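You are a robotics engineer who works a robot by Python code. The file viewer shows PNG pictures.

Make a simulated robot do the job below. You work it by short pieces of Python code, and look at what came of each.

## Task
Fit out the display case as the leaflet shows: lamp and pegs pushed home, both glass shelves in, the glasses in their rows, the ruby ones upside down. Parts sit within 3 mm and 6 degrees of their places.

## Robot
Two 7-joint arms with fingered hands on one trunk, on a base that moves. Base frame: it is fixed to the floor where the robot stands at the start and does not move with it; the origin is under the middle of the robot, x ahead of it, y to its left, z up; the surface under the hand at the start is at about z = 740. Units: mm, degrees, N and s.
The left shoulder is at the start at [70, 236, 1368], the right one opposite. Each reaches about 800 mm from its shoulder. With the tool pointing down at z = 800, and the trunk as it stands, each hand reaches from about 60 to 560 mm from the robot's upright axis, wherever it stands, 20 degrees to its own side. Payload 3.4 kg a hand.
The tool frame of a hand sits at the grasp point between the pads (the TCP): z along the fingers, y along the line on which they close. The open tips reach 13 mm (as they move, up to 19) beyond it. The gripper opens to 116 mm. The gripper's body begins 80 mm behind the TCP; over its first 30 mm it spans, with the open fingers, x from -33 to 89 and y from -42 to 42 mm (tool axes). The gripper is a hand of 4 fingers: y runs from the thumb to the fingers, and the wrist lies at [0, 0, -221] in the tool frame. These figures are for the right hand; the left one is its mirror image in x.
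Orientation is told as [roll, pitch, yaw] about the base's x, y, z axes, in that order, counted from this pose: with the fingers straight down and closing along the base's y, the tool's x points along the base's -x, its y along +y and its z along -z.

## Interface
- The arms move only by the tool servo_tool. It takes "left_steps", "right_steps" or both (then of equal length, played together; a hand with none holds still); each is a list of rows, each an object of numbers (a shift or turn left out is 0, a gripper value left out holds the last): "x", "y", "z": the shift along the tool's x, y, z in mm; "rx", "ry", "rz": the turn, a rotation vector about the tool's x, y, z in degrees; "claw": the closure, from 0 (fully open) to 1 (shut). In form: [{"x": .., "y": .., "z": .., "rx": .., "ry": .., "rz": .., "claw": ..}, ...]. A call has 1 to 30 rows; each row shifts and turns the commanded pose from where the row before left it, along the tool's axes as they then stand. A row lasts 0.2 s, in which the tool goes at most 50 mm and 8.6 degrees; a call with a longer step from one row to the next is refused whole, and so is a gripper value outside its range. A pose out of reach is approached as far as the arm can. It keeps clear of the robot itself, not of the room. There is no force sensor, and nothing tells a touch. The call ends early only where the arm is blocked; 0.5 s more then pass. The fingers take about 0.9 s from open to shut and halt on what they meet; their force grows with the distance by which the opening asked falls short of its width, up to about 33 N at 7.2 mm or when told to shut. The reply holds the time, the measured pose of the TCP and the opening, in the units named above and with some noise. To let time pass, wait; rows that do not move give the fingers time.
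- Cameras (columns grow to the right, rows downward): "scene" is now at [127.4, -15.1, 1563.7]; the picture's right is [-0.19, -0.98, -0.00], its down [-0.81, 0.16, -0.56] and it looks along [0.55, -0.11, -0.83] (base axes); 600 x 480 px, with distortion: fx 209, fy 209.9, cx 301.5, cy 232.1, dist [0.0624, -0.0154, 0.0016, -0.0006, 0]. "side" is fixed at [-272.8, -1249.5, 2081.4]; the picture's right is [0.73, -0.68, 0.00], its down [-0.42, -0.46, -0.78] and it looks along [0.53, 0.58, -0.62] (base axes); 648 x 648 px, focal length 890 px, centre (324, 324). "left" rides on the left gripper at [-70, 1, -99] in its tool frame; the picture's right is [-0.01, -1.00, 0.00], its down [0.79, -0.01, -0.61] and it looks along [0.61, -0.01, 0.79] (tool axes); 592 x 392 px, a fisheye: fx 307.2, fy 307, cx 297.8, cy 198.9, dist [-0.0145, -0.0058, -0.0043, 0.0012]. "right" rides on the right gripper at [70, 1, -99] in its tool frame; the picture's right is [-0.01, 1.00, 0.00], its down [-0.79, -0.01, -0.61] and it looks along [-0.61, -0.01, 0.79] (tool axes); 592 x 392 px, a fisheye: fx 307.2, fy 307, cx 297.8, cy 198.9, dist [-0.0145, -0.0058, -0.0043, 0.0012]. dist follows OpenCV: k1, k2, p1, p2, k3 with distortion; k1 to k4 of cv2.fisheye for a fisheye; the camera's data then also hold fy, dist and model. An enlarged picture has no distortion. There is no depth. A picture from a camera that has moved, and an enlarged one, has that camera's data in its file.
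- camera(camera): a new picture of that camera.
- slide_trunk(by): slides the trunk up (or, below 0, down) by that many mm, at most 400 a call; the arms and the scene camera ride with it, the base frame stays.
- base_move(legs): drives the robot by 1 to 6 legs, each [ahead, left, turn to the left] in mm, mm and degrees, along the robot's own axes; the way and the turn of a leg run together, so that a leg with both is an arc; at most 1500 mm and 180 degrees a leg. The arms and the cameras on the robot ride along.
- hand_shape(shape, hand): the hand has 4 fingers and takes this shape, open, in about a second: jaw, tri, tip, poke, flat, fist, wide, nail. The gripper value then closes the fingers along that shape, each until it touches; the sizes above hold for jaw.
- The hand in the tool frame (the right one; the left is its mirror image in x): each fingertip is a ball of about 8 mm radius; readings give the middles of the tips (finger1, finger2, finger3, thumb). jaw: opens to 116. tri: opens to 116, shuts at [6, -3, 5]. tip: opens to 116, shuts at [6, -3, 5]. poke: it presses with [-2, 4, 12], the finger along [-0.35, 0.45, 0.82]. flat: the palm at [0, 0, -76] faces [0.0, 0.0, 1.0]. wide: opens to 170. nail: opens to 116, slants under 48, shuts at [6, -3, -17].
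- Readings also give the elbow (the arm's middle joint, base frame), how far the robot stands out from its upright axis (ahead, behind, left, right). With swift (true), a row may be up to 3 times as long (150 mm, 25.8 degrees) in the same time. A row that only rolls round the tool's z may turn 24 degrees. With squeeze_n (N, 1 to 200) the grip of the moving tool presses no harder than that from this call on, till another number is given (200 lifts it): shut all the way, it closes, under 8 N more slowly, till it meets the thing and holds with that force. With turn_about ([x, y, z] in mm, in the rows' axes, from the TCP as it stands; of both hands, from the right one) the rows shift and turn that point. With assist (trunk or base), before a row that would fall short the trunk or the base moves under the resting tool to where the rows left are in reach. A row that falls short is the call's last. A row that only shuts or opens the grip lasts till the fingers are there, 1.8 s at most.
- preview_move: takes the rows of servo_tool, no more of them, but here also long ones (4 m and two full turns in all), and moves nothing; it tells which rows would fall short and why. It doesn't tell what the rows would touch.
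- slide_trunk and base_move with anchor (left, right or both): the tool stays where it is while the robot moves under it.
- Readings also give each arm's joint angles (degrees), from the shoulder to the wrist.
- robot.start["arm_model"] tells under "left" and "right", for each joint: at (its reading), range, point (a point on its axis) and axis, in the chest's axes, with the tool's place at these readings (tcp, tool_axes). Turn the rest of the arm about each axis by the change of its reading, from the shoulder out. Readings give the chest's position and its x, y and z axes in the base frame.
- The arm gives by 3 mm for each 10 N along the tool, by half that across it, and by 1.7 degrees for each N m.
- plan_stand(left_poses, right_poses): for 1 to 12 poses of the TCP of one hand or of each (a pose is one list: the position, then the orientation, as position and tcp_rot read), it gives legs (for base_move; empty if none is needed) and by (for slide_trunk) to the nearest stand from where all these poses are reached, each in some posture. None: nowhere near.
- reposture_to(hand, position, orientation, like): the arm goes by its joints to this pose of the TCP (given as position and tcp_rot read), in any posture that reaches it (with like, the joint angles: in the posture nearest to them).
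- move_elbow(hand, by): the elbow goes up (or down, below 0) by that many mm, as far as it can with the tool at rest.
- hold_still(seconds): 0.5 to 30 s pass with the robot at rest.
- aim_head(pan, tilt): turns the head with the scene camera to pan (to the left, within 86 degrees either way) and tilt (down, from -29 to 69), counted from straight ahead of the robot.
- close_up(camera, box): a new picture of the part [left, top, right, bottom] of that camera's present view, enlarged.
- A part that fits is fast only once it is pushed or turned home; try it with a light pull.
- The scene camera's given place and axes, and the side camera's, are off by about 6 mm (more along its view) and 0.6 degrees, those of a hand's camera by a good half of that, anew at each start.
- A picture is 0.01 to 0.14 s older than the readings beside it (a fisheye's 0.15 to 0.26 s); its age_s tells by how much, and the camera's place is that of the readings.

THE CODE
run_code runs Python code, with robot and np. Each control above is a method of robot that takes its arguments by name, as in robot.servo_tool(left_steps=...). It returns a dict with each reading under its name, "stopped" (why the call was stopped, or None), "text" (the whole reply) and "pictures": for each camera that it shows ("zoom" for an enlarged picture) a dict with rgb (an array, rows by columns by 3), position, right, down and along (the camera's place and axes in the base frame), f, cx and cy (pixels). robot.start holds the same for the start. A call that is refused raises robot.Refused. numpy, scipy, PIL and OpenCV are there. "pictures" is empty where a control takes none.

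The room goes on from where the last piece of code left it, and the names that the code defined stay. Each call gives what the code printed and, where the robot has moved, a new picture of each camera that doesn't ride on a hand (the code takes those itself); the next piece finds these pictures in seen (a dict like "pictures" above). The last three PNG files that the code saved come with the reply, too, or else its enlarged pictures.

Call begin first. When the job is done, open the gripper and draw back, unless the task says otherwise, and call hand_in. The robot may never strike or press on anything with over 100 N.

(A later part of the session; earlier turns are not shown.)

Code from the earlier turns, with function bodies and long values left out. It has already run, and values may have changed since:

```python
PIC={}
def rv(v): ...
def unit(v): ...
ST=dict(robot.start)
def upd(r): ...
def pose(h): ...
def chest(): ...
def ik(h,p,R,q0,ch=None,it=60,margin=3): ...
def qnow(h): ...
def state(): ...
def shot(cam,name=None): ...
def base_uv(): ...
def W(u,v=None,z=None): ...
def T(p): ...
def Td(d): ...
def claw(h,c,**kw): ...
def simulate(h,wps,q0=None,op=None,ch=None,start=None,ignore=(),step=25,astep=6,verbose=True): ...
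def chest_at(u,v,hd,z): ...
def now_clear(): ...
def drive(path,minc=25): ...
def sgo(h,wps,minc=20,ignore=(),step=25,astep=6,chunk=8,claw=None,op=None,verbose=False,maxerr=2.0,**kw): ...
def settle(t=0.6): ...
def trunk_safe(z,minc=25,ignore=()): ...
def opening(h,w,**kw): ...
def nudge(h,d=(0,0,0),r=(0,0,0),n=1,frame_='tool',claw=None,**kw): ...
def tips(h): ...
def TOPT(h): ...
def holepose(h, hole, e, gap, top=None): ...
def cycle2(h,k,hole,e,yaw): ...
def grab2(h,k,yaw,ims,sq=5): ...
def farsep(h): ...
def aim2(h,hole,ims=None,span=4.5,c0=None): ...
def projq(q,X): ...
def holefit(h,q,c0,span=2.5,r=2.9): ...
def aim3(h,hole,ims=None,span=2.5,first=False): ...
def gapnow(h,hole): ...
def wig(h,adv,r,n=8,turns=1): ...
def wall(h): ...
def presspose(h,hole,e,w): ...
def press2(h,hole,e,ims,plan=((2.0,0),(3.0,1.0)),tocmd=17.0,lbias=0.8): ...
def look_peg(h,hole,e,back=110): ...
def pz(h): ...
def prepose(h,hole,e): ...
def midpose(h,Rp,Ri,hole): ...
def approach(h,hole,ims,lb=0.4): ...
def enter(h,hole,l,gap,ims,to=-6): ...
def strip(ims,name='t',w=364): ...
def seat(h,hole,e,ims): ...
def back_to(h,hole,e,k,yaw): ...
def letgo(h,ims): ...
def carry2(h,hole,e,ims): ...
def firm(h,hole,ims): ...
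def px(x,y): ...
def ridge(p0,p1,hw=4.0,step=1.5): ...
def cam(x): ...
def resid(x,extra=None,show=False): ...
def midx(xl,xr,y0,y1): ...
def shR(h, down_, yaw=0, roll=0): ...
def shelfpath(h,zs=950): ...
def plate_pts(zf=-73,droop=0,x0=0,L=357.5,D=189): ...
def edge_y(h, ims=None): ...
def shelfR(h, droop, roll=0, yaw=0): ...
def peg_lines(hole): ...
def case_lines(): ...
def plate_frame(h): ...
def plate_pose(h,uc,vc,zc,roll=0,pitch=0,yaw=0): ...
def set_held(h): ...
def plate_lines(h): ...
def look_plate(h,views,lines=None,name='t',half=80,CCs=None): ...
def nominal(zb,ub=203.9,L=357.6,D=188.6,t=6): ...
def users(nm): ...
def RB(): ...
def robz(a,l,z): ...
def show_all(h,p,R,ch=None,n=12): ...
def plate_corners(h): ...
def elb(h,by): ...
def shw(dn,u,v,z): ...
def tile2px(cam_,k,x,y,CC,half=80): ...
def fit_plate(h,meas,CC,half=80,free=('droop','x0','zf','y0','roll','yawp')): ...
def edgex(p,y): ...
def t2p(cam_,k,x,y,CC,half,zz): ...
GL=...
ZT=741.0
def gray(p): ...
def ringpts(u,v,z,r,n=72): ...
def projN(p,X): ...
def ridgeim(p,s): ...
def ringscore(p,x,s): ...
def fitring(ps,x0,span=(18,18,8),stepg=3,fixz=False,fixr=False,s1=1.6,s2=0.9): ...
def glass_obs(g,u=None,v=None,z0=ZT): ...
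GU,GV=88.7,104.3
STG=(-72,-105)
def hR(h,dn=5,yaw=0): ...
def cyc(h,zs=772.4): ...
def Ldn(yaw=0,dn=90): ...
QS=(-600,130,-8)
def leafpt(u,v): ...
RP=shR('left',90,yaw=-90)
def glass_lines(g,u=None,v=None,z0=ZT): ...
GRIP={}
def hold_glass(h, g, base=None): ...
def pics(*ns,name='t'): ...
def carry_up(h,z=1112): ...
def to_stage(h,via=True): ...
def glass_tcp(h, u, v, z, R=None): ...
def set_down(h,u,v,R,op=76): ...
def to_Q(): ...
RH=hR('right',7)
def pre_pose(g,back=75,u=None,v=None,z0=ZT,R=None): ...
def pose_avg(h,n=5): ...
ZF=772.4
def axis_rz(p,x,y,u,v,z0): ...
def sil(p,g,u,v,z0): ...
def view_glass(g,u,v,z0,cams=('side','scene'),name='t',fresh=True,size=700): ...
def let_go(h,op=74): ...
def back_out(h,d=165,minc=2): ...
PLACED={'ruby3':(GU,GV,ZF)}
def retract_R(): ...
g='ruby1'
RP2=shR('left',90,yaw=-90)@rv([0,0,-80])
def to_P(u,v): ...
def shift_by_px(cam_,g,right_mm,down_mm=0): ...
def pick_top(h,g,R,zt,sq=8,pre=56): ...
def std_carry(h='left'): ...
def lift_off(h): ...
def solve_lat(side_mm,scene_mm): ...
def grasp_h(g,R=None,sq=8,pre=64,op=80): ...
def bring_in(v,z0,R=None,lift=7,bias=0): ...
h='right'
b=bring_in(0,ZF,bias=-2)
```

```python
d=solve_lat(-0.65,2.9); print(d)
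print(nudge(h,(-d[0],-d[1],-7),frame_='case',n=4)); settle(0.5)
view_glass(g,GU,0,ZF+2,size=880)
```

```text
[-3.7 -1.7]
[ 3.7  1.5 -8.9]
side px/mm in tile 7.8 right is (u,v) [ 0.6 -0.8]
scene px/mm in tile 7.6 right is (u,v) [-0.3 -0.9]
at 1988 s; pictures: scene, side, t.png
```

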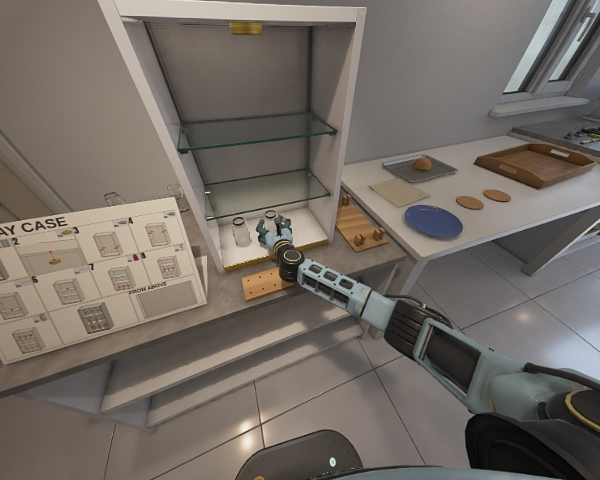

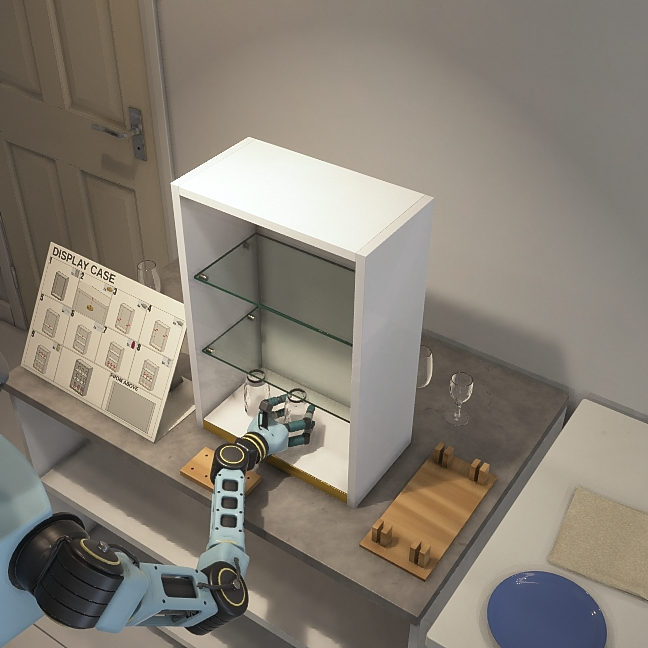

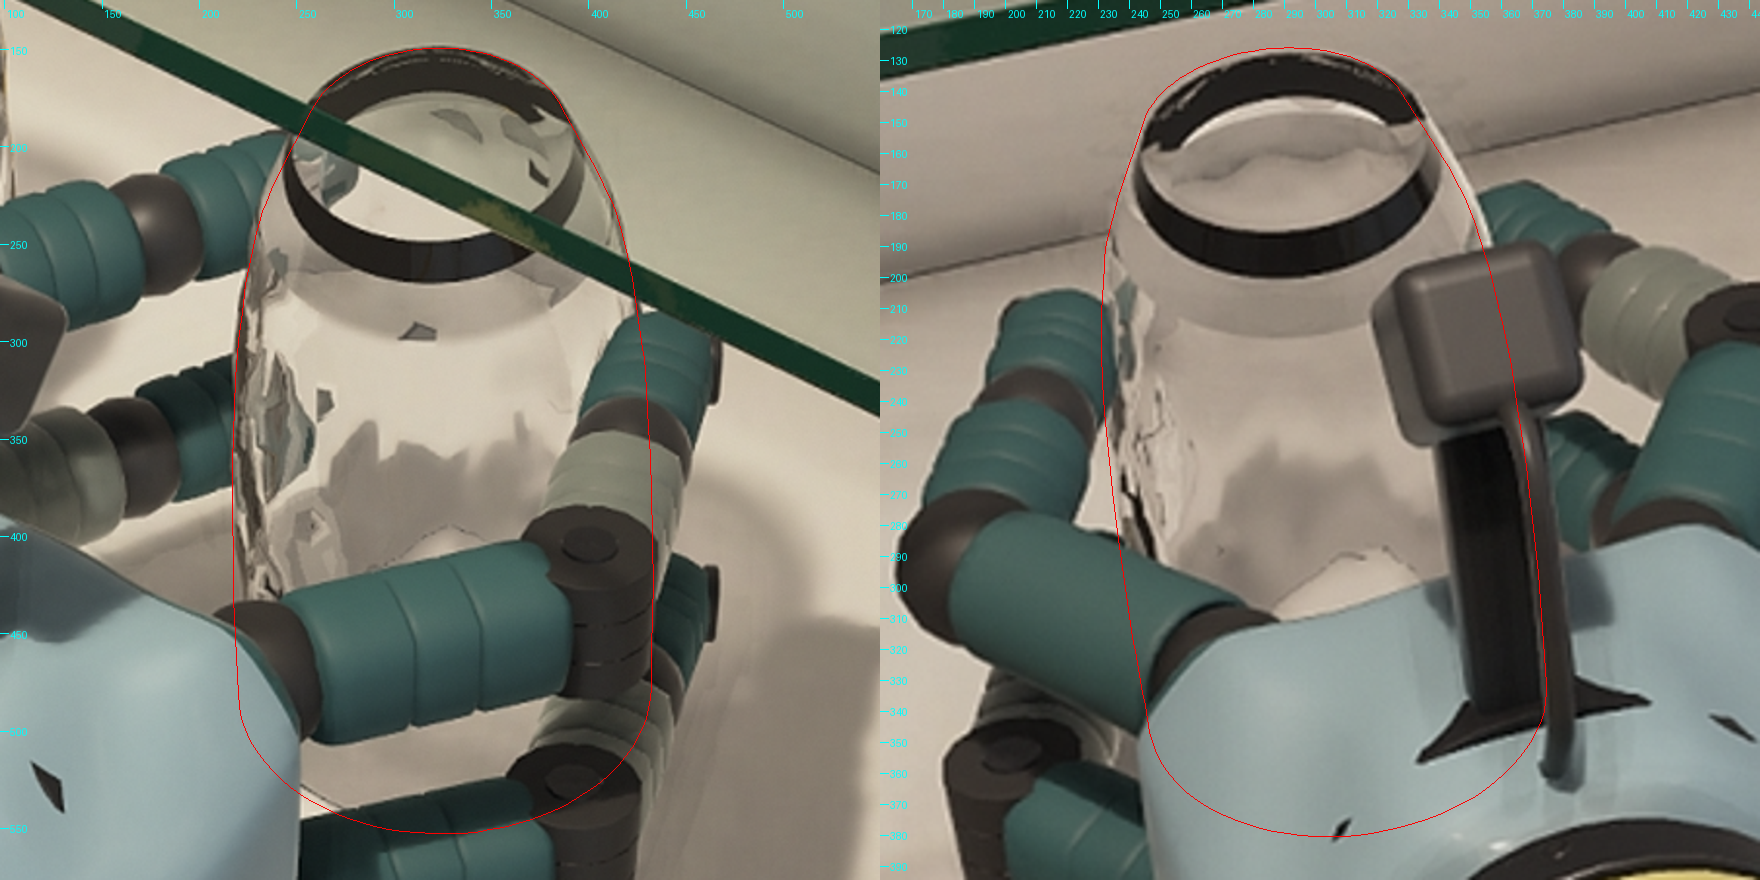

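```python
def finish(g,v,z0,d,op=68,cams=('side','scene','right')):
    h='right'
    print(nudge(h,d,frame_='case',n=2)); settle(0.5); shot(h,'r5')
    let_go(h,op); settle(0.5); shot(h,'r6'); now_clear()
    back_out(h); glass_obs(g,GU,v,z0); PLACED[g]=(GU,v,z0); settle(0.5); shot(h,'r7')
    pics('r5','r6','r7',name='t0')
    view_glass(g,GU,v,z0,cams=cams,size=600)
finish(g,0,ZF,(0.6,0.5,-2.7))
```

```text
[ 0.1  0.9 -1.1]
left table/tip 163, tsideL/tip 182
right caseF/box 11, ruby3/dist 17, shelf1/cam 26, pegboard/box 27
right at [-73.3   4.2 823.2] err [ 2.3  2.2 -2. ] [-0.  -0.2 -0.1] op 67.5 elb [-487. -237.  846.] q [ 19.  29. -59. 113. 135.  55. -13.] | pegboard/tip 42, table/box 52
side px/mm in tile 5.3 right is (u,v) [ 0.6 -0.8]
scene px/mm in tile 5.2 right is (u,v) [-0.3 -0.9]
right px/mm in tile 4.4 right is (u,v) [ 0. -1.]
at 1997 s; pictures: scene, side, r7.png, t0.png, t.png
```

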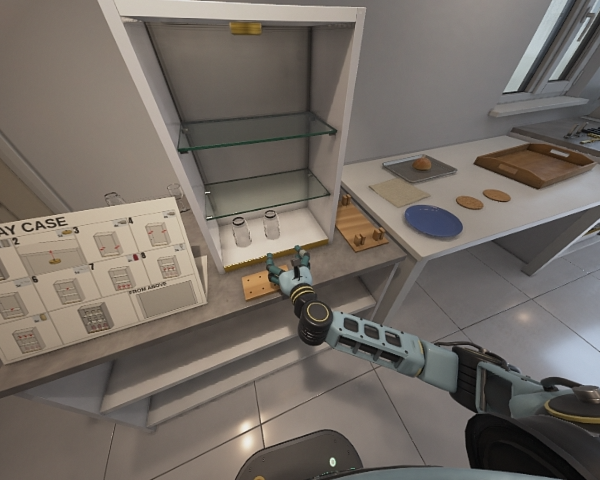

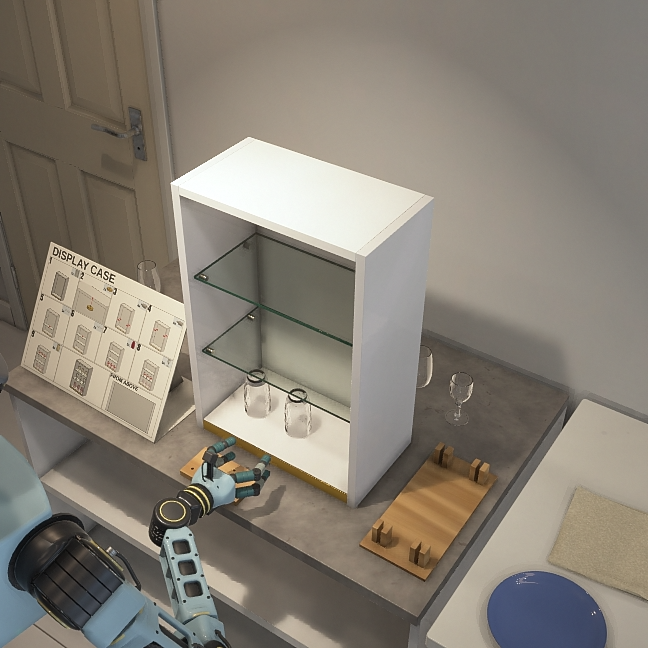

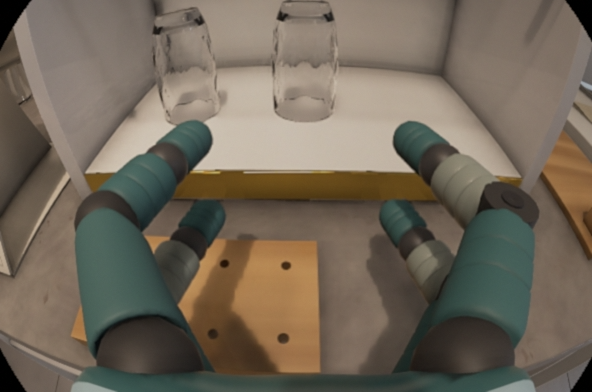

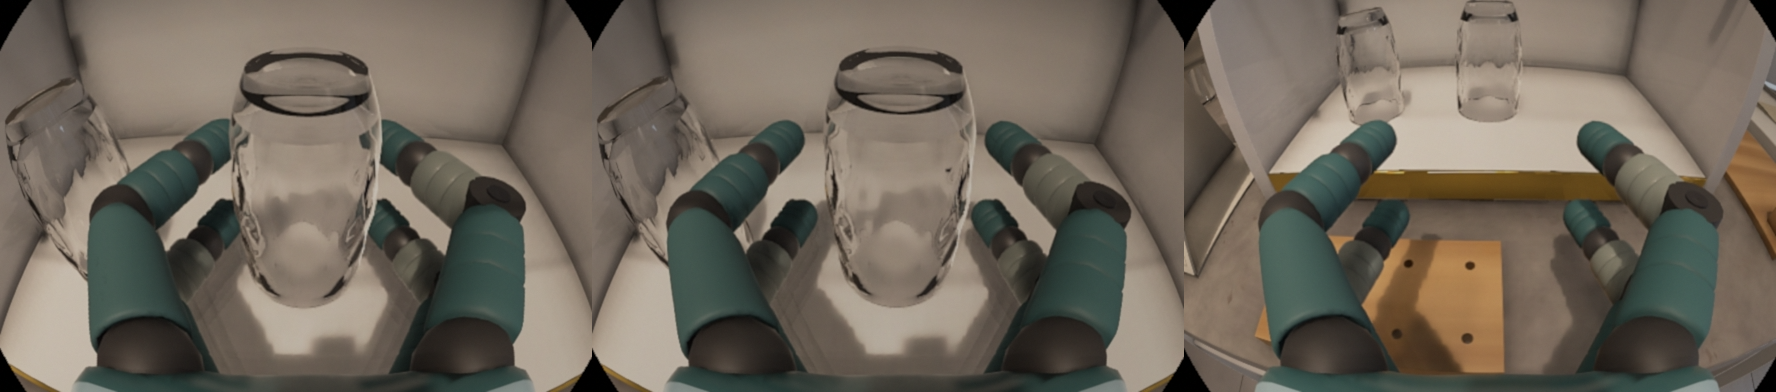

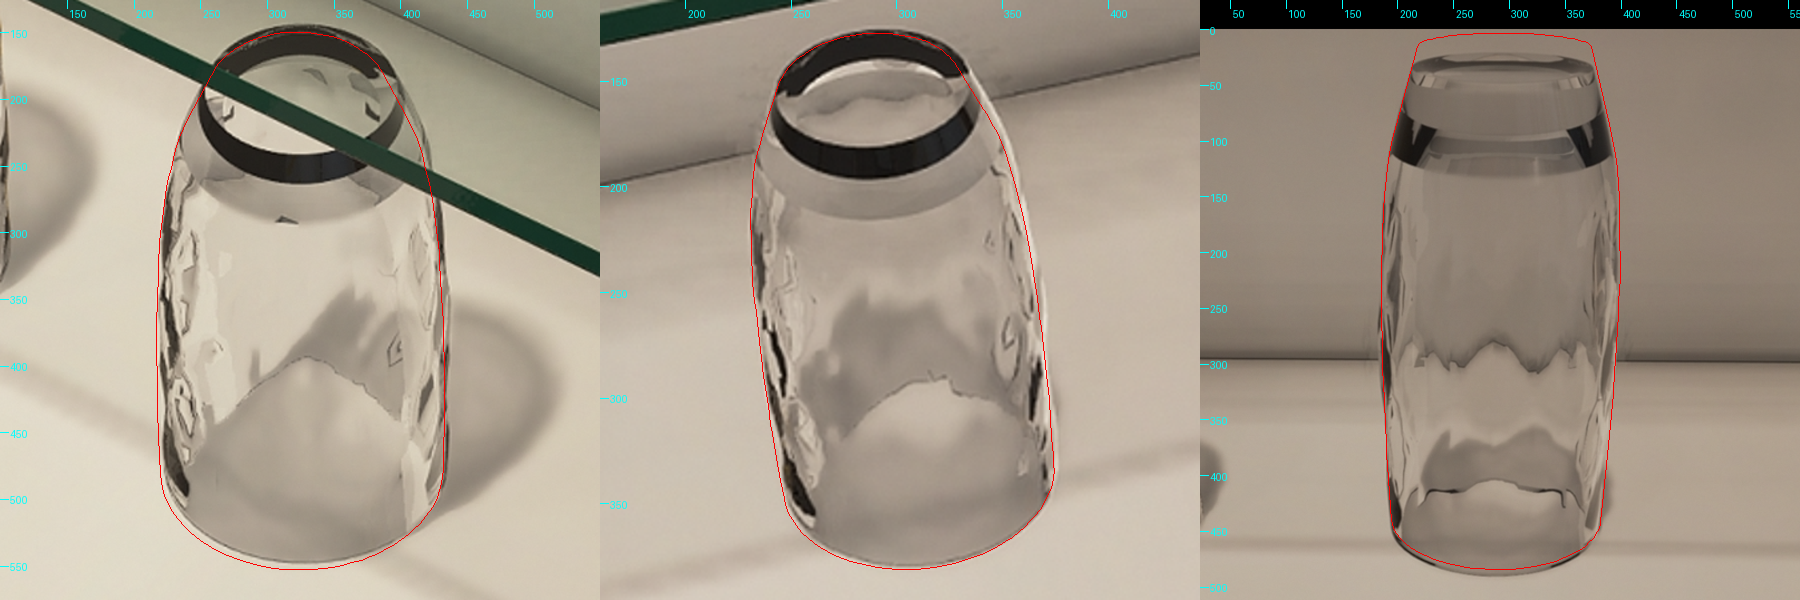

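```python
retract_R()
h='left'; g='ruby2'
for b4 in [(-80,978,-90,1300),(-130,978,-90,1250),(-130,978,-90,1300),(-30,978,-90,1300)]:
    print(b4); ch_=chest_at(*b4)
    p0=W(b4[0]+654,b4[1]-181,b4[3]-270)
    p0=W(b4[0]+540,b4[1]-300,b4[3]-290)
    q0,e=ik(h,p0,RP,qnow(h),ch_); print(q0.round(0),e)
    simulate(h,[(W(*GL[g],b4[3]-330),RP),(W(*GL[g],797),RP)],q0=q0,ch=ch_,start=(p0,RP),ignore=(g,))
```

```text
right at [-171.8 -105.7  814.4] err [-1.8 -0.7  1.3] [ 0.1 -0.2 -0.5] op 67.5 elb [-573. -336.  915.] q [  2.  60. -54. 131. 124.  55.   8.] | table/tip 52
(-80, 978, -90, 1300)
[ -38.   57.   47.  108.   66. -101.   -7.] 0.0014814484436124597
  sim [459.5 539.6 970. ] ikerr 0.0 dq 22 [ 22.  67. -19.  77.  69. -90.  -5.] elb [ 405.  839. 1204.] | wall/box 35, handle/elbow 47, wall2/box 61
  sim [459.5 539.6 797. ] ikerr 0.0 dq 7 [ 27.  48. -28.  46.  58. -69. -18.] elb [ 351.  798. 1139.] | wall/box 36, table/tip 42, handle/elbow 56, tsideL/tip 63
(-130, 978, -90, 1250)
[ -38.   57.   47.  108.   66. -101.   -7.] 0.001481448443659161
  sim [459.5 539.6 920. ] ikerr 0.0 dq 23 [ 29.  65. -20.  63.  65. -90. -16.] elb [ 350.  824. 1153.] | wall/box 36, handle/elbow 68
  sim [459.5 539.6 797. ] ikerr 0.0 dq 7 [ 32.  52. -25.  42.  59. -75. -25.] elb [ 314.  791. 1112.] | wall/box 36, table/tip 42, tsideL/tip 63
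(-130, 978, -90, 1300)
[ -38.   57.   47.  108.   66. -101.   -7.] 0.001481448443659161
  sim [459.5 539.6 970. ] ikerr 0.0 dq 23 [ 29.  65. -20.  63.  65. -90. -16.] elb [ 350.  824. 1203.] | wall/box 36
  sim [459.5 539.6 797. ] ikerr 1.9 dq 20 [ 46.  40. -28.  11.  55. -64. -39.] elb [ 273.  734. 1167.] | wall/box 36, table/tip 42, tsideL/tip 63
(-30, 978, -90, 1300)
[ -38.   57.   47.  108.   66. -101.   -7.] 0.00148144844370561
  sim [459.5 539.6 970. ] ikerr 0.0 dq 20 [ 19.  66. -18.  87.  68. -91.   4.] elb [ 454.  844. 1198.] | wall/box -8, handle/elbow 12, wall2/elbow 24
  sim [459.5 539.6 797. ] ikerr 0.0 dq 6 [ 20.  49. -28.  60.  56. -71.  -7.] elb [ 404.  818. 1131.] | handle/elbow 12, wall/box 36, table/tip 42, wall2/elbow 48
at 1999 s; pictures: scene, side
```

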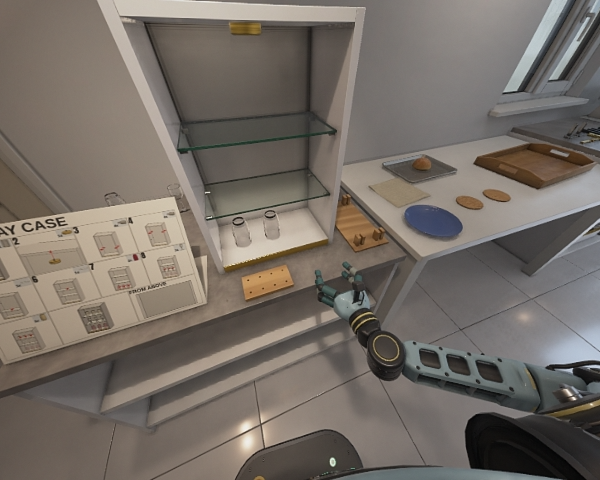

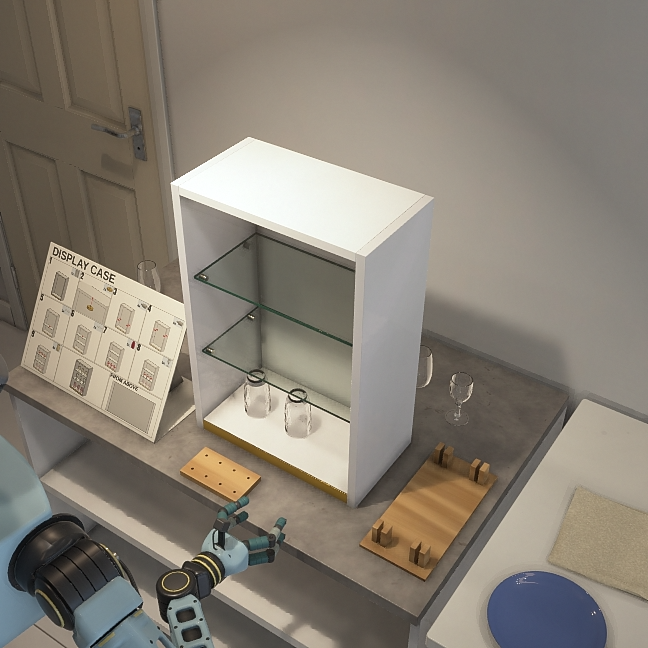

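```python
drive([(-760,QS[1]+30,QS[2])],minc=20)
trunk_safe(1425,minc=30)
upd(robot.aim_head(pan=50,tilt=45))
drive([(-900,350,-45),(-750,700,-90),(-520,900,-90)],minc=20)
sgo(h,[(robz(320,620,1125),RP),(robz(435,555,1115),RP)],minc=40,verbose=True)
drive([(-430,980,-90),(-250,985,-90),(-115,982,-90)],minc=22)
now_clear(); state(); p=shot(h,'l3')
```

```text
base path: table/rtip 51, pegboard/rtip 73, rack/rtip 116
base None [-762.   154.6   -8.1]
trunk: 
chest z 1424.5
base path: cabinet/BASE 117, leaf/ltip 132
base None [-895.9  352.5  -44.8]
base None [-750.1  702.6  -90.2]
base None [-519.6  901.   -90.1]
  sim [  99.6  579.4 1125. ] ikerr 0.0 dq 7 [-33.  68.  40.  85.  72. -93. -18.] elb [ -21.  859. 1341.] | 
  sim [  34.3  464.5 1115. ] ikerr 0.0 dq 16 [-51. 111.  19.  75. 114. -62.  -8.] elb [ -31.  731. 1470.] | 
left at [  32.6  463.3 1114.2] err [-1.7 -1.2 -0.8] [ 0.2  0.2 -0.1] op 76.0 elb [ -34.  729. 1473.] q [-49. 111.  16.  76. 115. -61.  -8.] | 
base path: cabinet/BASE 32, table/BASE 45, wall/lbox 55, leaf/ltip 92, wall2/lforearm 108
base None [-432.9  978.1  -90. ]
base None [-251.8  987.   -90. ]
base None [-112.3  980.6  -89.8]
left wall/box 52, wall2/forearm 104
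right 
t 2028.1; robot x, y, heading [193.6, 661.2, -77.2]; chest position [196.4, 659.9, 1425.7]; trunk travel left (down, up) [-933.0, 7.0]; stands out [504.0, 263.0, 598.0, 527.0]; head pan, tilt [50.1, 44.9]; 
left [830.2, 358.3, 1115.0] [-0.1, -0.3, -167.4] 76.0 jaw elbow [706.3, 603.1, 1473.9] [-49.2, 111.0, 16.4, 76.0, 114.6, -61.2, -8.5]
right [124.8, 175.5, 1163.9] [-0.5, 83.2, 109.7] 67.8 jaw elbow [-235.2, 470.9, 1268.2] [1.8, 59.3, -54.2, 131.0, 123.5, 54.9, 7.9]
at 2028 s; pictures: scene, side, l3.png
```

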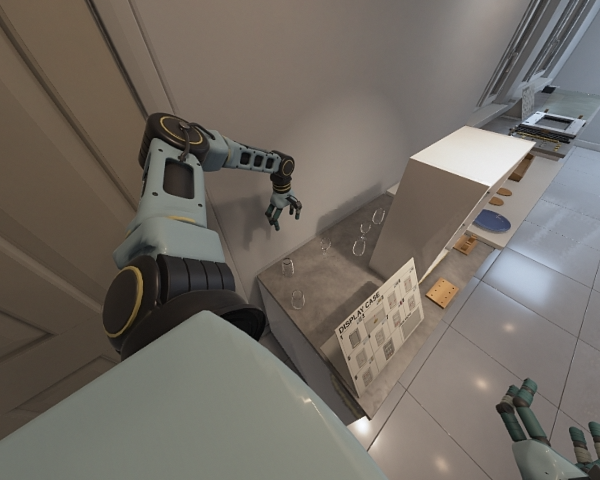

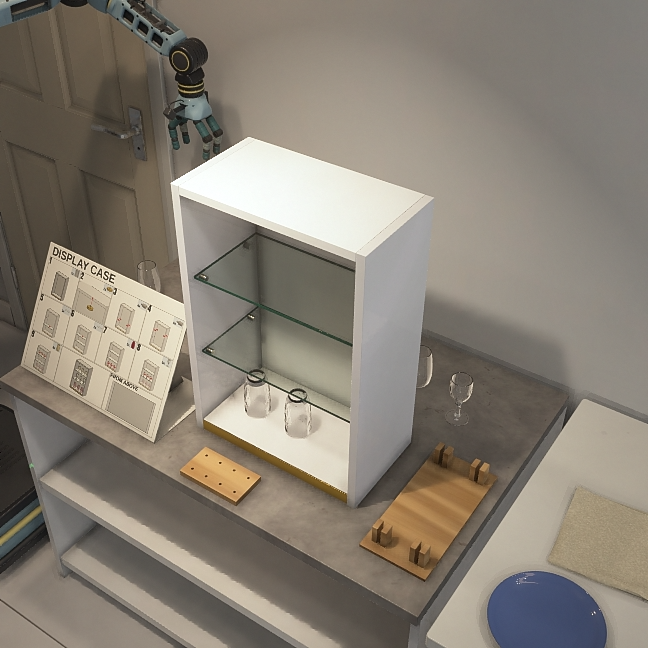

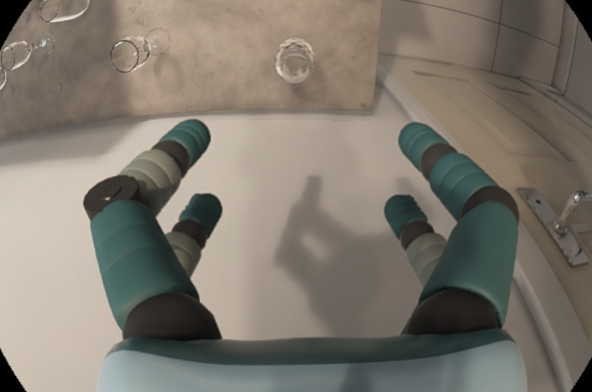

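```python
sgo(h,[(W(*GL[g],1080),RP)],minc=25,verbose=True)
trunk_safe(1265,minc=25)
sgo(h,[(W(*GL[g],870),RP)],minc=20,step=15)
simulate(h,[(W(*GL[g],797),RP)],ignore=(g,))
settle(0.5); now_clear(); p=shot(h,'l3')
view_glass(g,*GL[g],ZT,cams=('left',),size=700)
```

```text
sim [ 459.5  539.6 1080. ] ikerr 0.0 dq 8 [-63. 116.  20.  67. 124. -56. -15.] elb [ 368.  784. 1459.] | wall/box 36
left at [ 458.8  540.3 1079.6] err [-0.7  0.7 -0.4] [-0.2  0.  -0. ] op 76.0 elb [ 367.  789. 1456.] q [-63. 114.  22.  67. 122. -56. -15.] | wall/box 36
trunk: wall/lbox 36, ruby2/ltip 74
chest z 1267.2
  sim [459.5 539.6 870. ] ikerr 35.6 dq 28 [-63. 131.  -7.  69. 157. -35. -28.] elb [ 332.  740. 1323.] | ruby2/tip 29, wall/box 36
Traceback (most recent call last):
  File "code311", line 3, in <module>
    sgo(h,[(W(*GL[g],870),RP)],minc=20,step=15)
    ~~~^^^^^^^^^^^^^^^^^^^^^^^^^^^^^^^^^^^^^^^^
RuntimeError: refused: ikerr 35.6 clear ruby2/tip 29, wall/box 36
at 2032 s; pictures: scene, side
```

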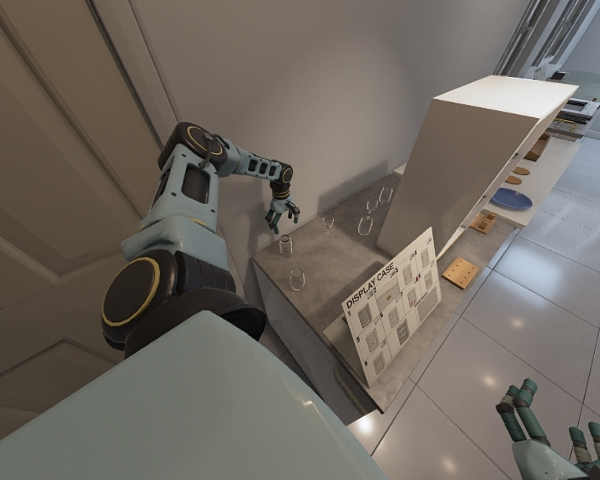

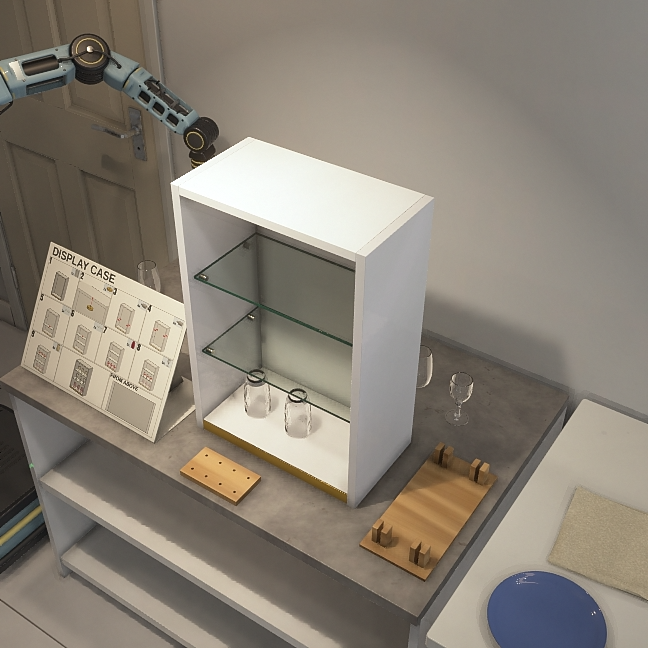

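```python
def trunk_tcp(h,z,minc=15,ignore=()):
    trunk_safe(chest()[0][2]+z-T(pose(h)[0])[2],minc=minc,ignore=ignore)
trunk_tcp(h,870); settle(0.5); print(T(pose(h)[0])); now_clear(); p=shot(h,'l3')
view_glass(g,*GL[g],ZT,cams=('left',),size=700)
```

```text
trunk: ruby2/ltip 29, wall/lbox 36
chest z 1213.2
[457.7 540.5 868.6]
left ruby2/tip 27, wall/box 38, wall2/forearm 103, amberA/tip 110
right 
left px/mm in tile 7.8 right is (u,v) [-0.  1.]
at 2033 s; pictures: scene, side, l3.png, t.png
```

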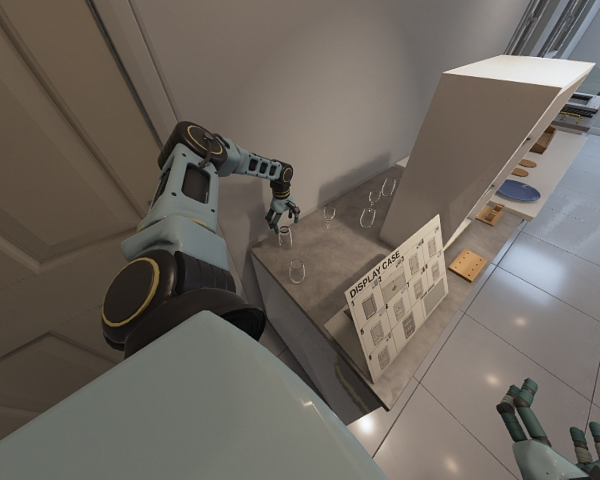

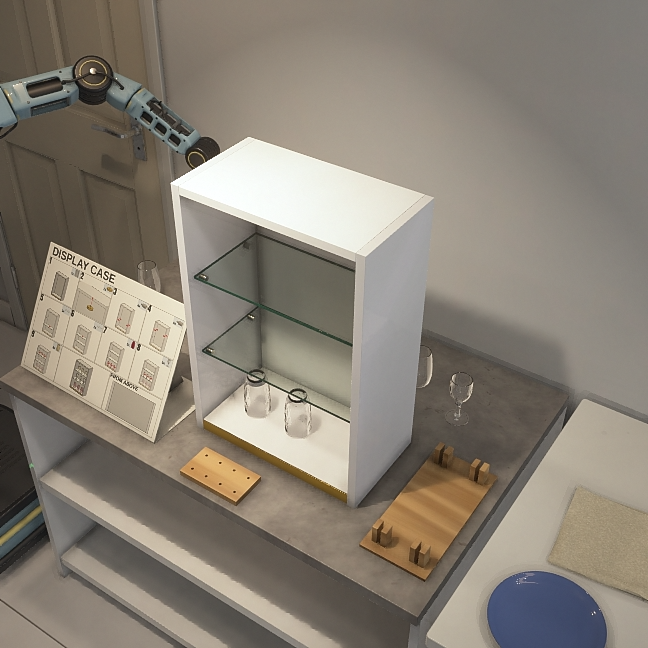

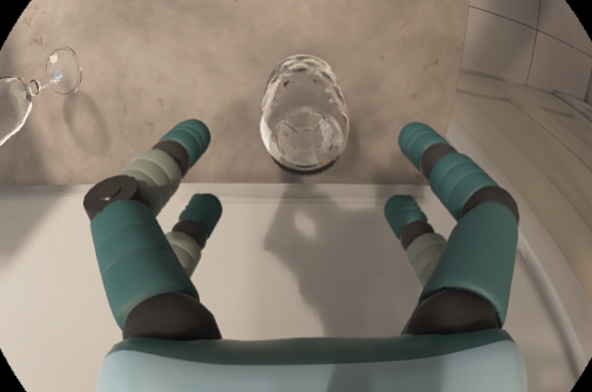

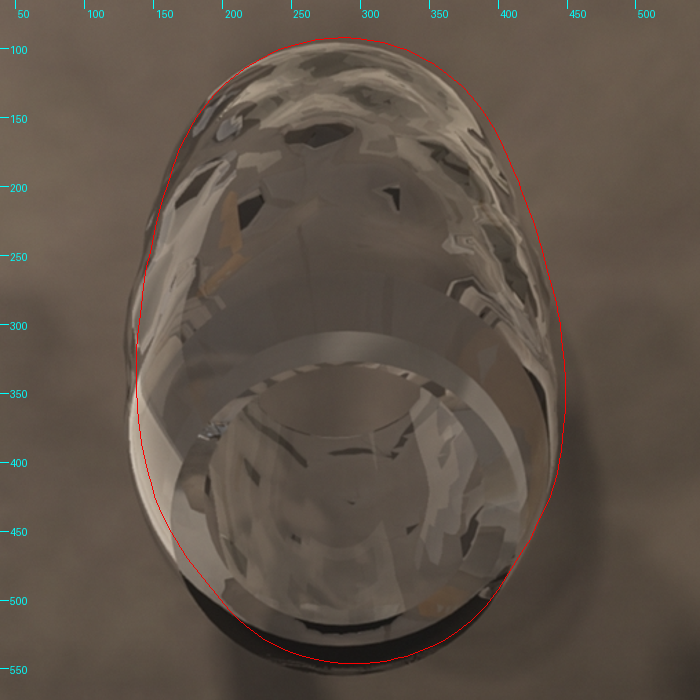

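```python
def pick_trunk(h,g,R,zt,sq=8,pre=56,off=(0,0,0)):
    P_,R_=pose(h); tg=W(*GL[g],T(P_)[2])+np.array(off); sgo(h,[(tg,R)],minc=12,step=5)
    trunk_tcp(h,zt+10,ignore=(g,)); 
    sgo(h,[(W(*GL[g],zt)+np.array(off),R)],minc=12,step=5,ignore=(g,))
    settle(0.5); shot(h,'l4')
    opening(h,pre,squeeze_n=sq); claw(h,1,squeeze_n=sq); settle(0.5)
    print(T(pose(h)[0]),tips(h).round(1).tolist(),ST[h+'_opening']); shot(h,'l5')
    hold_glass(h,g); P_,R_=pose(h)
    sgo(h,[(P_+[0,0,14],R)],minc=-3,step=4)
    trunk_tcp(h,zt+60,minc=8)
    settle(0.5); shot(h,'l6'); print(ST[h+'_opening']); pics('l4','l5','l6')
shift_by_px('left',g,-1,0.9)
pick_trunk(h,g,RP,797)
```

```text
ruby2 [460.4 538.6]
left at [460.9 538.5 868.2] err [ 0.5 -0.1 -0.4] [-0.2 -0.1 -0. ] op 76.0 elb [ 367.  788. 1247.] q [-64. 115.  22.  66. 122. -56. -15.] | ruby2/tip 23, wall/box 34
trunk: wall/lbox 34, table/ltip 51, tsideL/ltip 70
chest z 1154.1
left at [460.1 538.4 795.9] err [-0.3 -0.2 -1.1] [ 0.1  0.1 -0. ] op 76.0 elb [ 362.  777. 1180.] q [-67. 117.  21.  64. 126. -54. -17.] | wall/box 35, table/tip 40
[460.4 538.6 795.5] [[-19.2, 25.5, 3.6], [19.2, 21.5, 3.3], [18.3, -26.4, 4.6], [-18.3, -29.5, 4.3]] 41.0
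left at [460.4 538.6 809.5] err [0. 0. 0.] [ 0.1  0.1 -0. ] op 41.0 elb [ 365.  783. 1188.] q [-63. 116.  20.  66. 124. -56. -16.] | table/HELD 13, wall/box 34
trunk: table/lHELD 13, wall/lbox 34, tsideL/lHELD 72
chest z 1201.4
41.0
at 2043 s; pictures: scene, side, l5.png, l6.png, t.png
```

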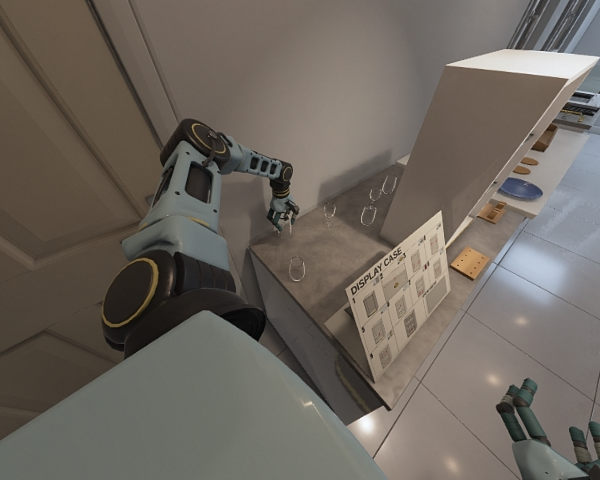

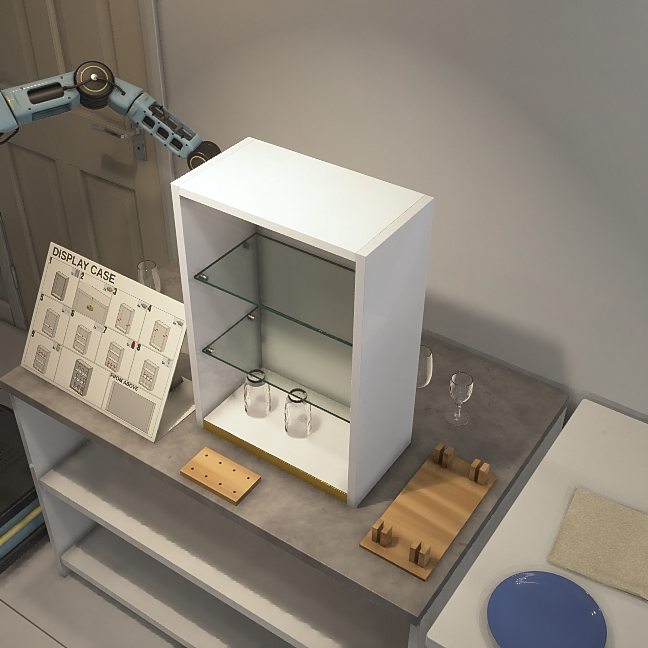

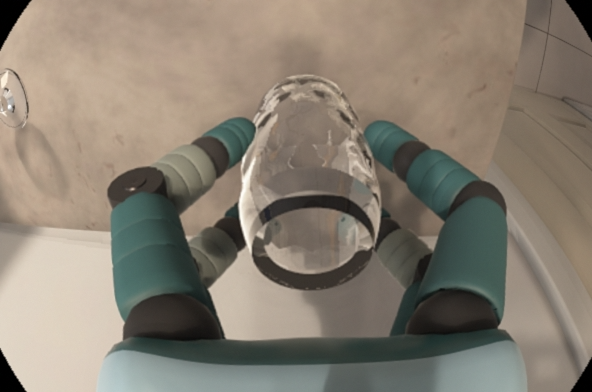

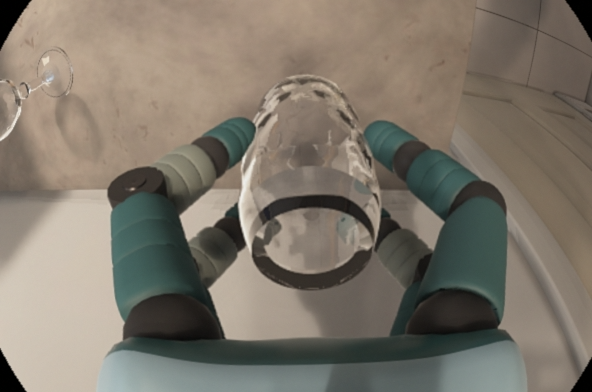

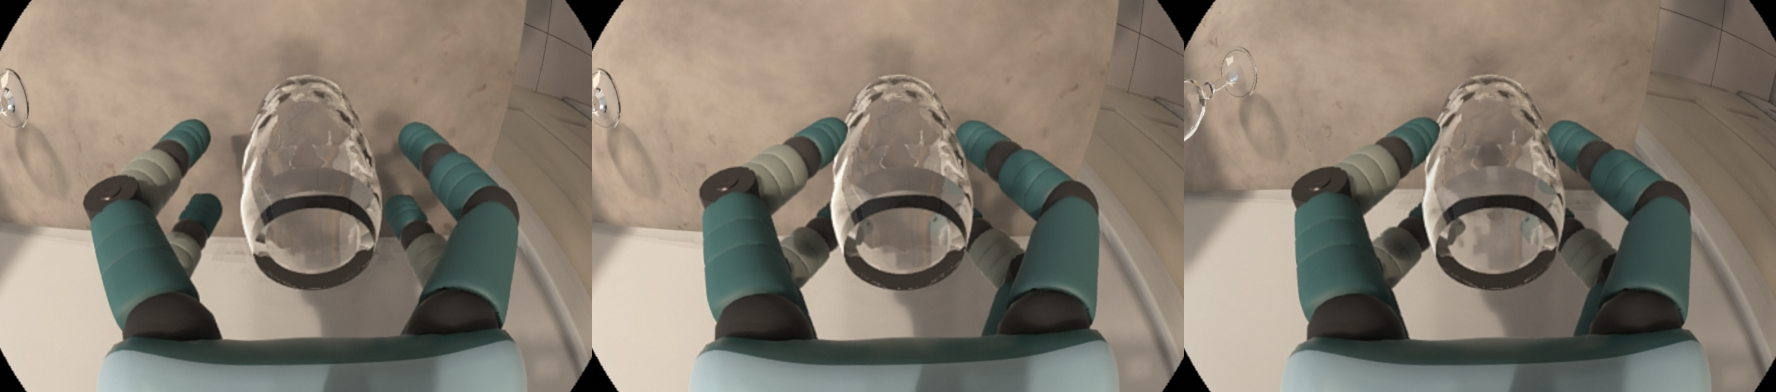

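```python
trunk_safe(1425,minc=15)
sgo(h,[(robz(435,555,1115),RP)],minc=25,step=15)
drive([(-250,985,-90),(-430,980,-90),(-520,900,-90)],minc=22)
sgo(h,[(robz(320,620,1125),RP),(robz(181,654,1112),RP)],minc=30,step=15,verbose=True)
settle(0.5); shot(h,'l7'); pics('l6','l7')
```

```text
trunk: wall/lbox 34, table/lHELD 61
chest z 1424.7
left at [ 444.   549.  1115.2] err [0.1 1.8 0.2] [ 0. -0. -0.] op 41.0 elb [ 370.  812. 1480.] q [-46. 113.  11.  76. 117. -60. -10.] | wall/box 51
base path: cabinet/BASE 32, table/BASE 44, wall/lbox 49, leaf/lHELD 52, wall2/lforearm 105
base None [-251.3  986.   -90. ]
base None [-427.8  984.7  -90.1]
base None [-522.5  894.3  -90.1]
  sim [  96.6  572.8 1125. ] ikerr 0.0 dq 16 [  3. 111. -42.  85. 119. -56. -22.] elb [ -24.  805. 1503.] | leaf/HELD 52
  sim [ 131.   711.7 1112. ] ikerr 0.0 dq 7 [ 19. 122. -77.  93. 134. -43. -45.] elb [ -40.  855. 1542.] | leaf/HELD 58
left at [ 132.5  716.  1110. ] err [ 1.5  4.3 -2. ] [ 0.   0.1 -0.1] op 40.3 elb [ -40.  857. 1542.] q [ 19. 122. -78.  93. 134. -43. -45.] |
at 2060 s; pictures: scene, side, l7.png, t.png
```

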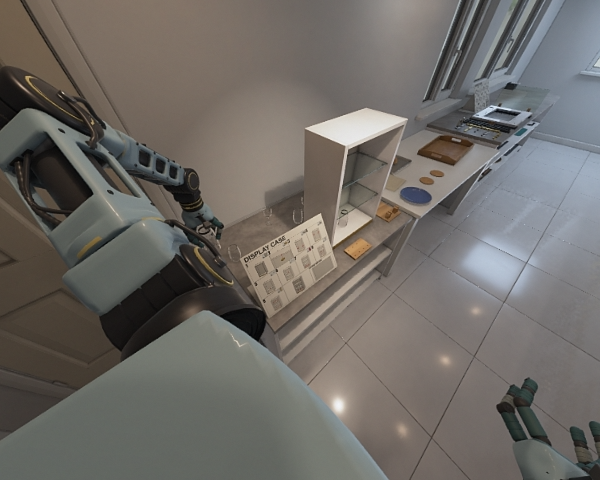

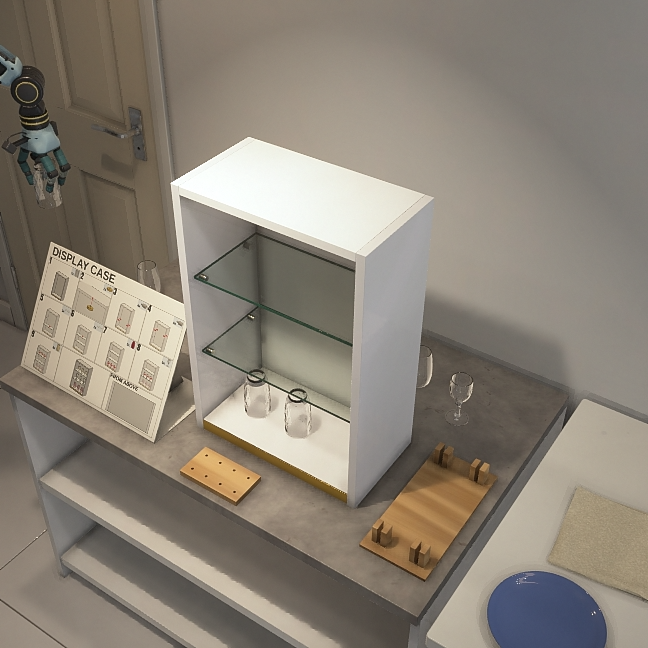

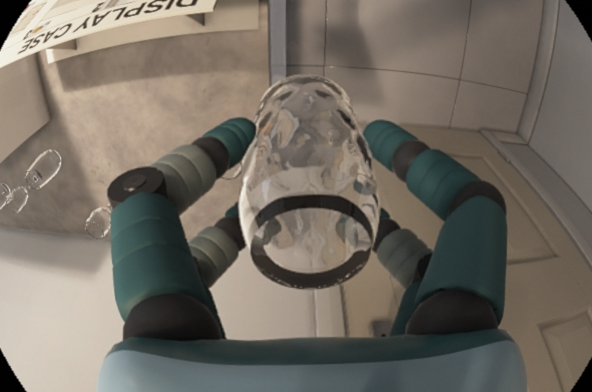

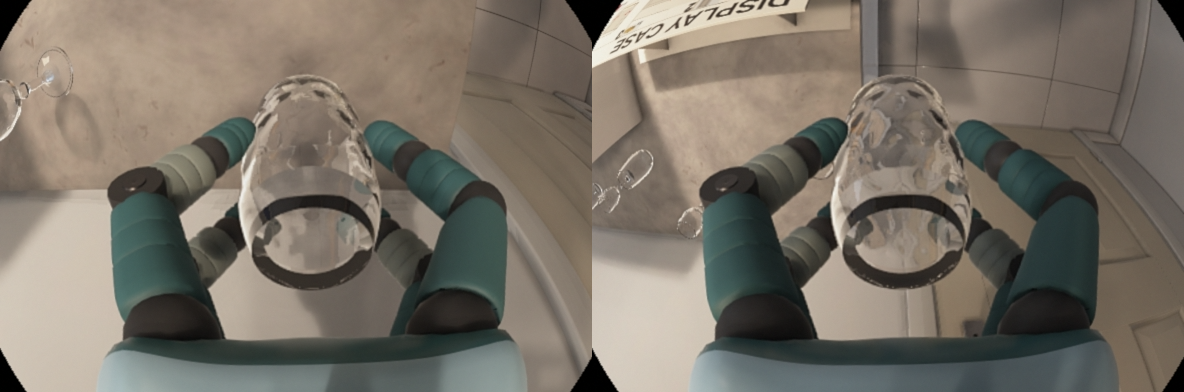

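```python
drive([(-700,800,-90)],minc=22)
upd(robot.aim_head(pan=70,tilt=45))
to_stage(h); set_down(h,*STG,RP); lift_off(h)
to_Q(); drive([QS],minc=20); trunk_safe(1075,minc=20)
view_glass(g,*GL[g],ZT,size=700)
```

```text
base path: leaf/lHELD 46, cabinet/BASE 122
base None [-697.8  802.6  -90.3]
base path: caseT/lwrist 35, caseR/lknuckle 58, shelf2/ldist 68, pegRfu/ldist 83, caseL/lbox 93, leaf/lHELD 95
base None [-802.7  803.2  -90.3]
base None [-803.5   73.3  -90.5]
base None [-740.7   77.5  -90.1]
trunk: table/lHELD 39, caseT/lwrist 40, shelf1/lbox 47, shelf2/lbox 47
chest z 1149.3
left at [ -73.5 -105.7  806.9] err [-1.5 -0.7 -0.6] [ 0.1 -0.  -0.2] op 40.0 elb [-246.   30. 1244.] q [ 19. 116. -79.  86. 134. -42. -46.] | table/HELD 10, shelf1/box 36, caseF/HELD 46
left at [ -71.6 -106.4  795.8] err [ 0.4 -1.4  1. ] [-0.   0.1  0.4] op 40.2 elb [-243.   28. 1232.] q [ 19. 114. -80.  85. 134. -42. -46.] | table/HELD -1, shelf1/box 40, caseF/HELD 44
base [ -71.7 -106.4  741.3]
left at [ -72.5 -104.5  881.3] err [-0.9  1.8  0.3] [0. 0. 0.] op 74.9 elb [-271.   51. 1280.] q [ 22. 126. -76.  90. 134. -51. -46.] | ruby2/tip 33, shelf2/wrist 41, shelf1/box 41
base path: ruby2/ltip 32, shelf2/lwrist 40, shelf1/lbox 41, caseR/lknuckle 44, pegRfu/lwrist 67, pegRfl/lknuckle 67
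base None [-897.3   79.2  -90.2]
base None [-903.   168.6   -8.3]
base None [-624.1  127.    -8.3]
base path: ruby2/rtip 71, table/rtip 121, pegboard/rtip 127, rack/rtip 138
base None [-602.5  135.3   -8.2]
trunk: table/rtip 51, ruby2/rtip 65, pegboard/rtip 73
chest z 1075.8
side px/mm in tile 6.3 right is (u,v) [ 0.6 -0.8]
scene px/mm in tile 6.4 right is (u,v) [-0.3 -0.9]
at 2100 s; pictures: scene, side, d2.png, t0.png, t.png
```

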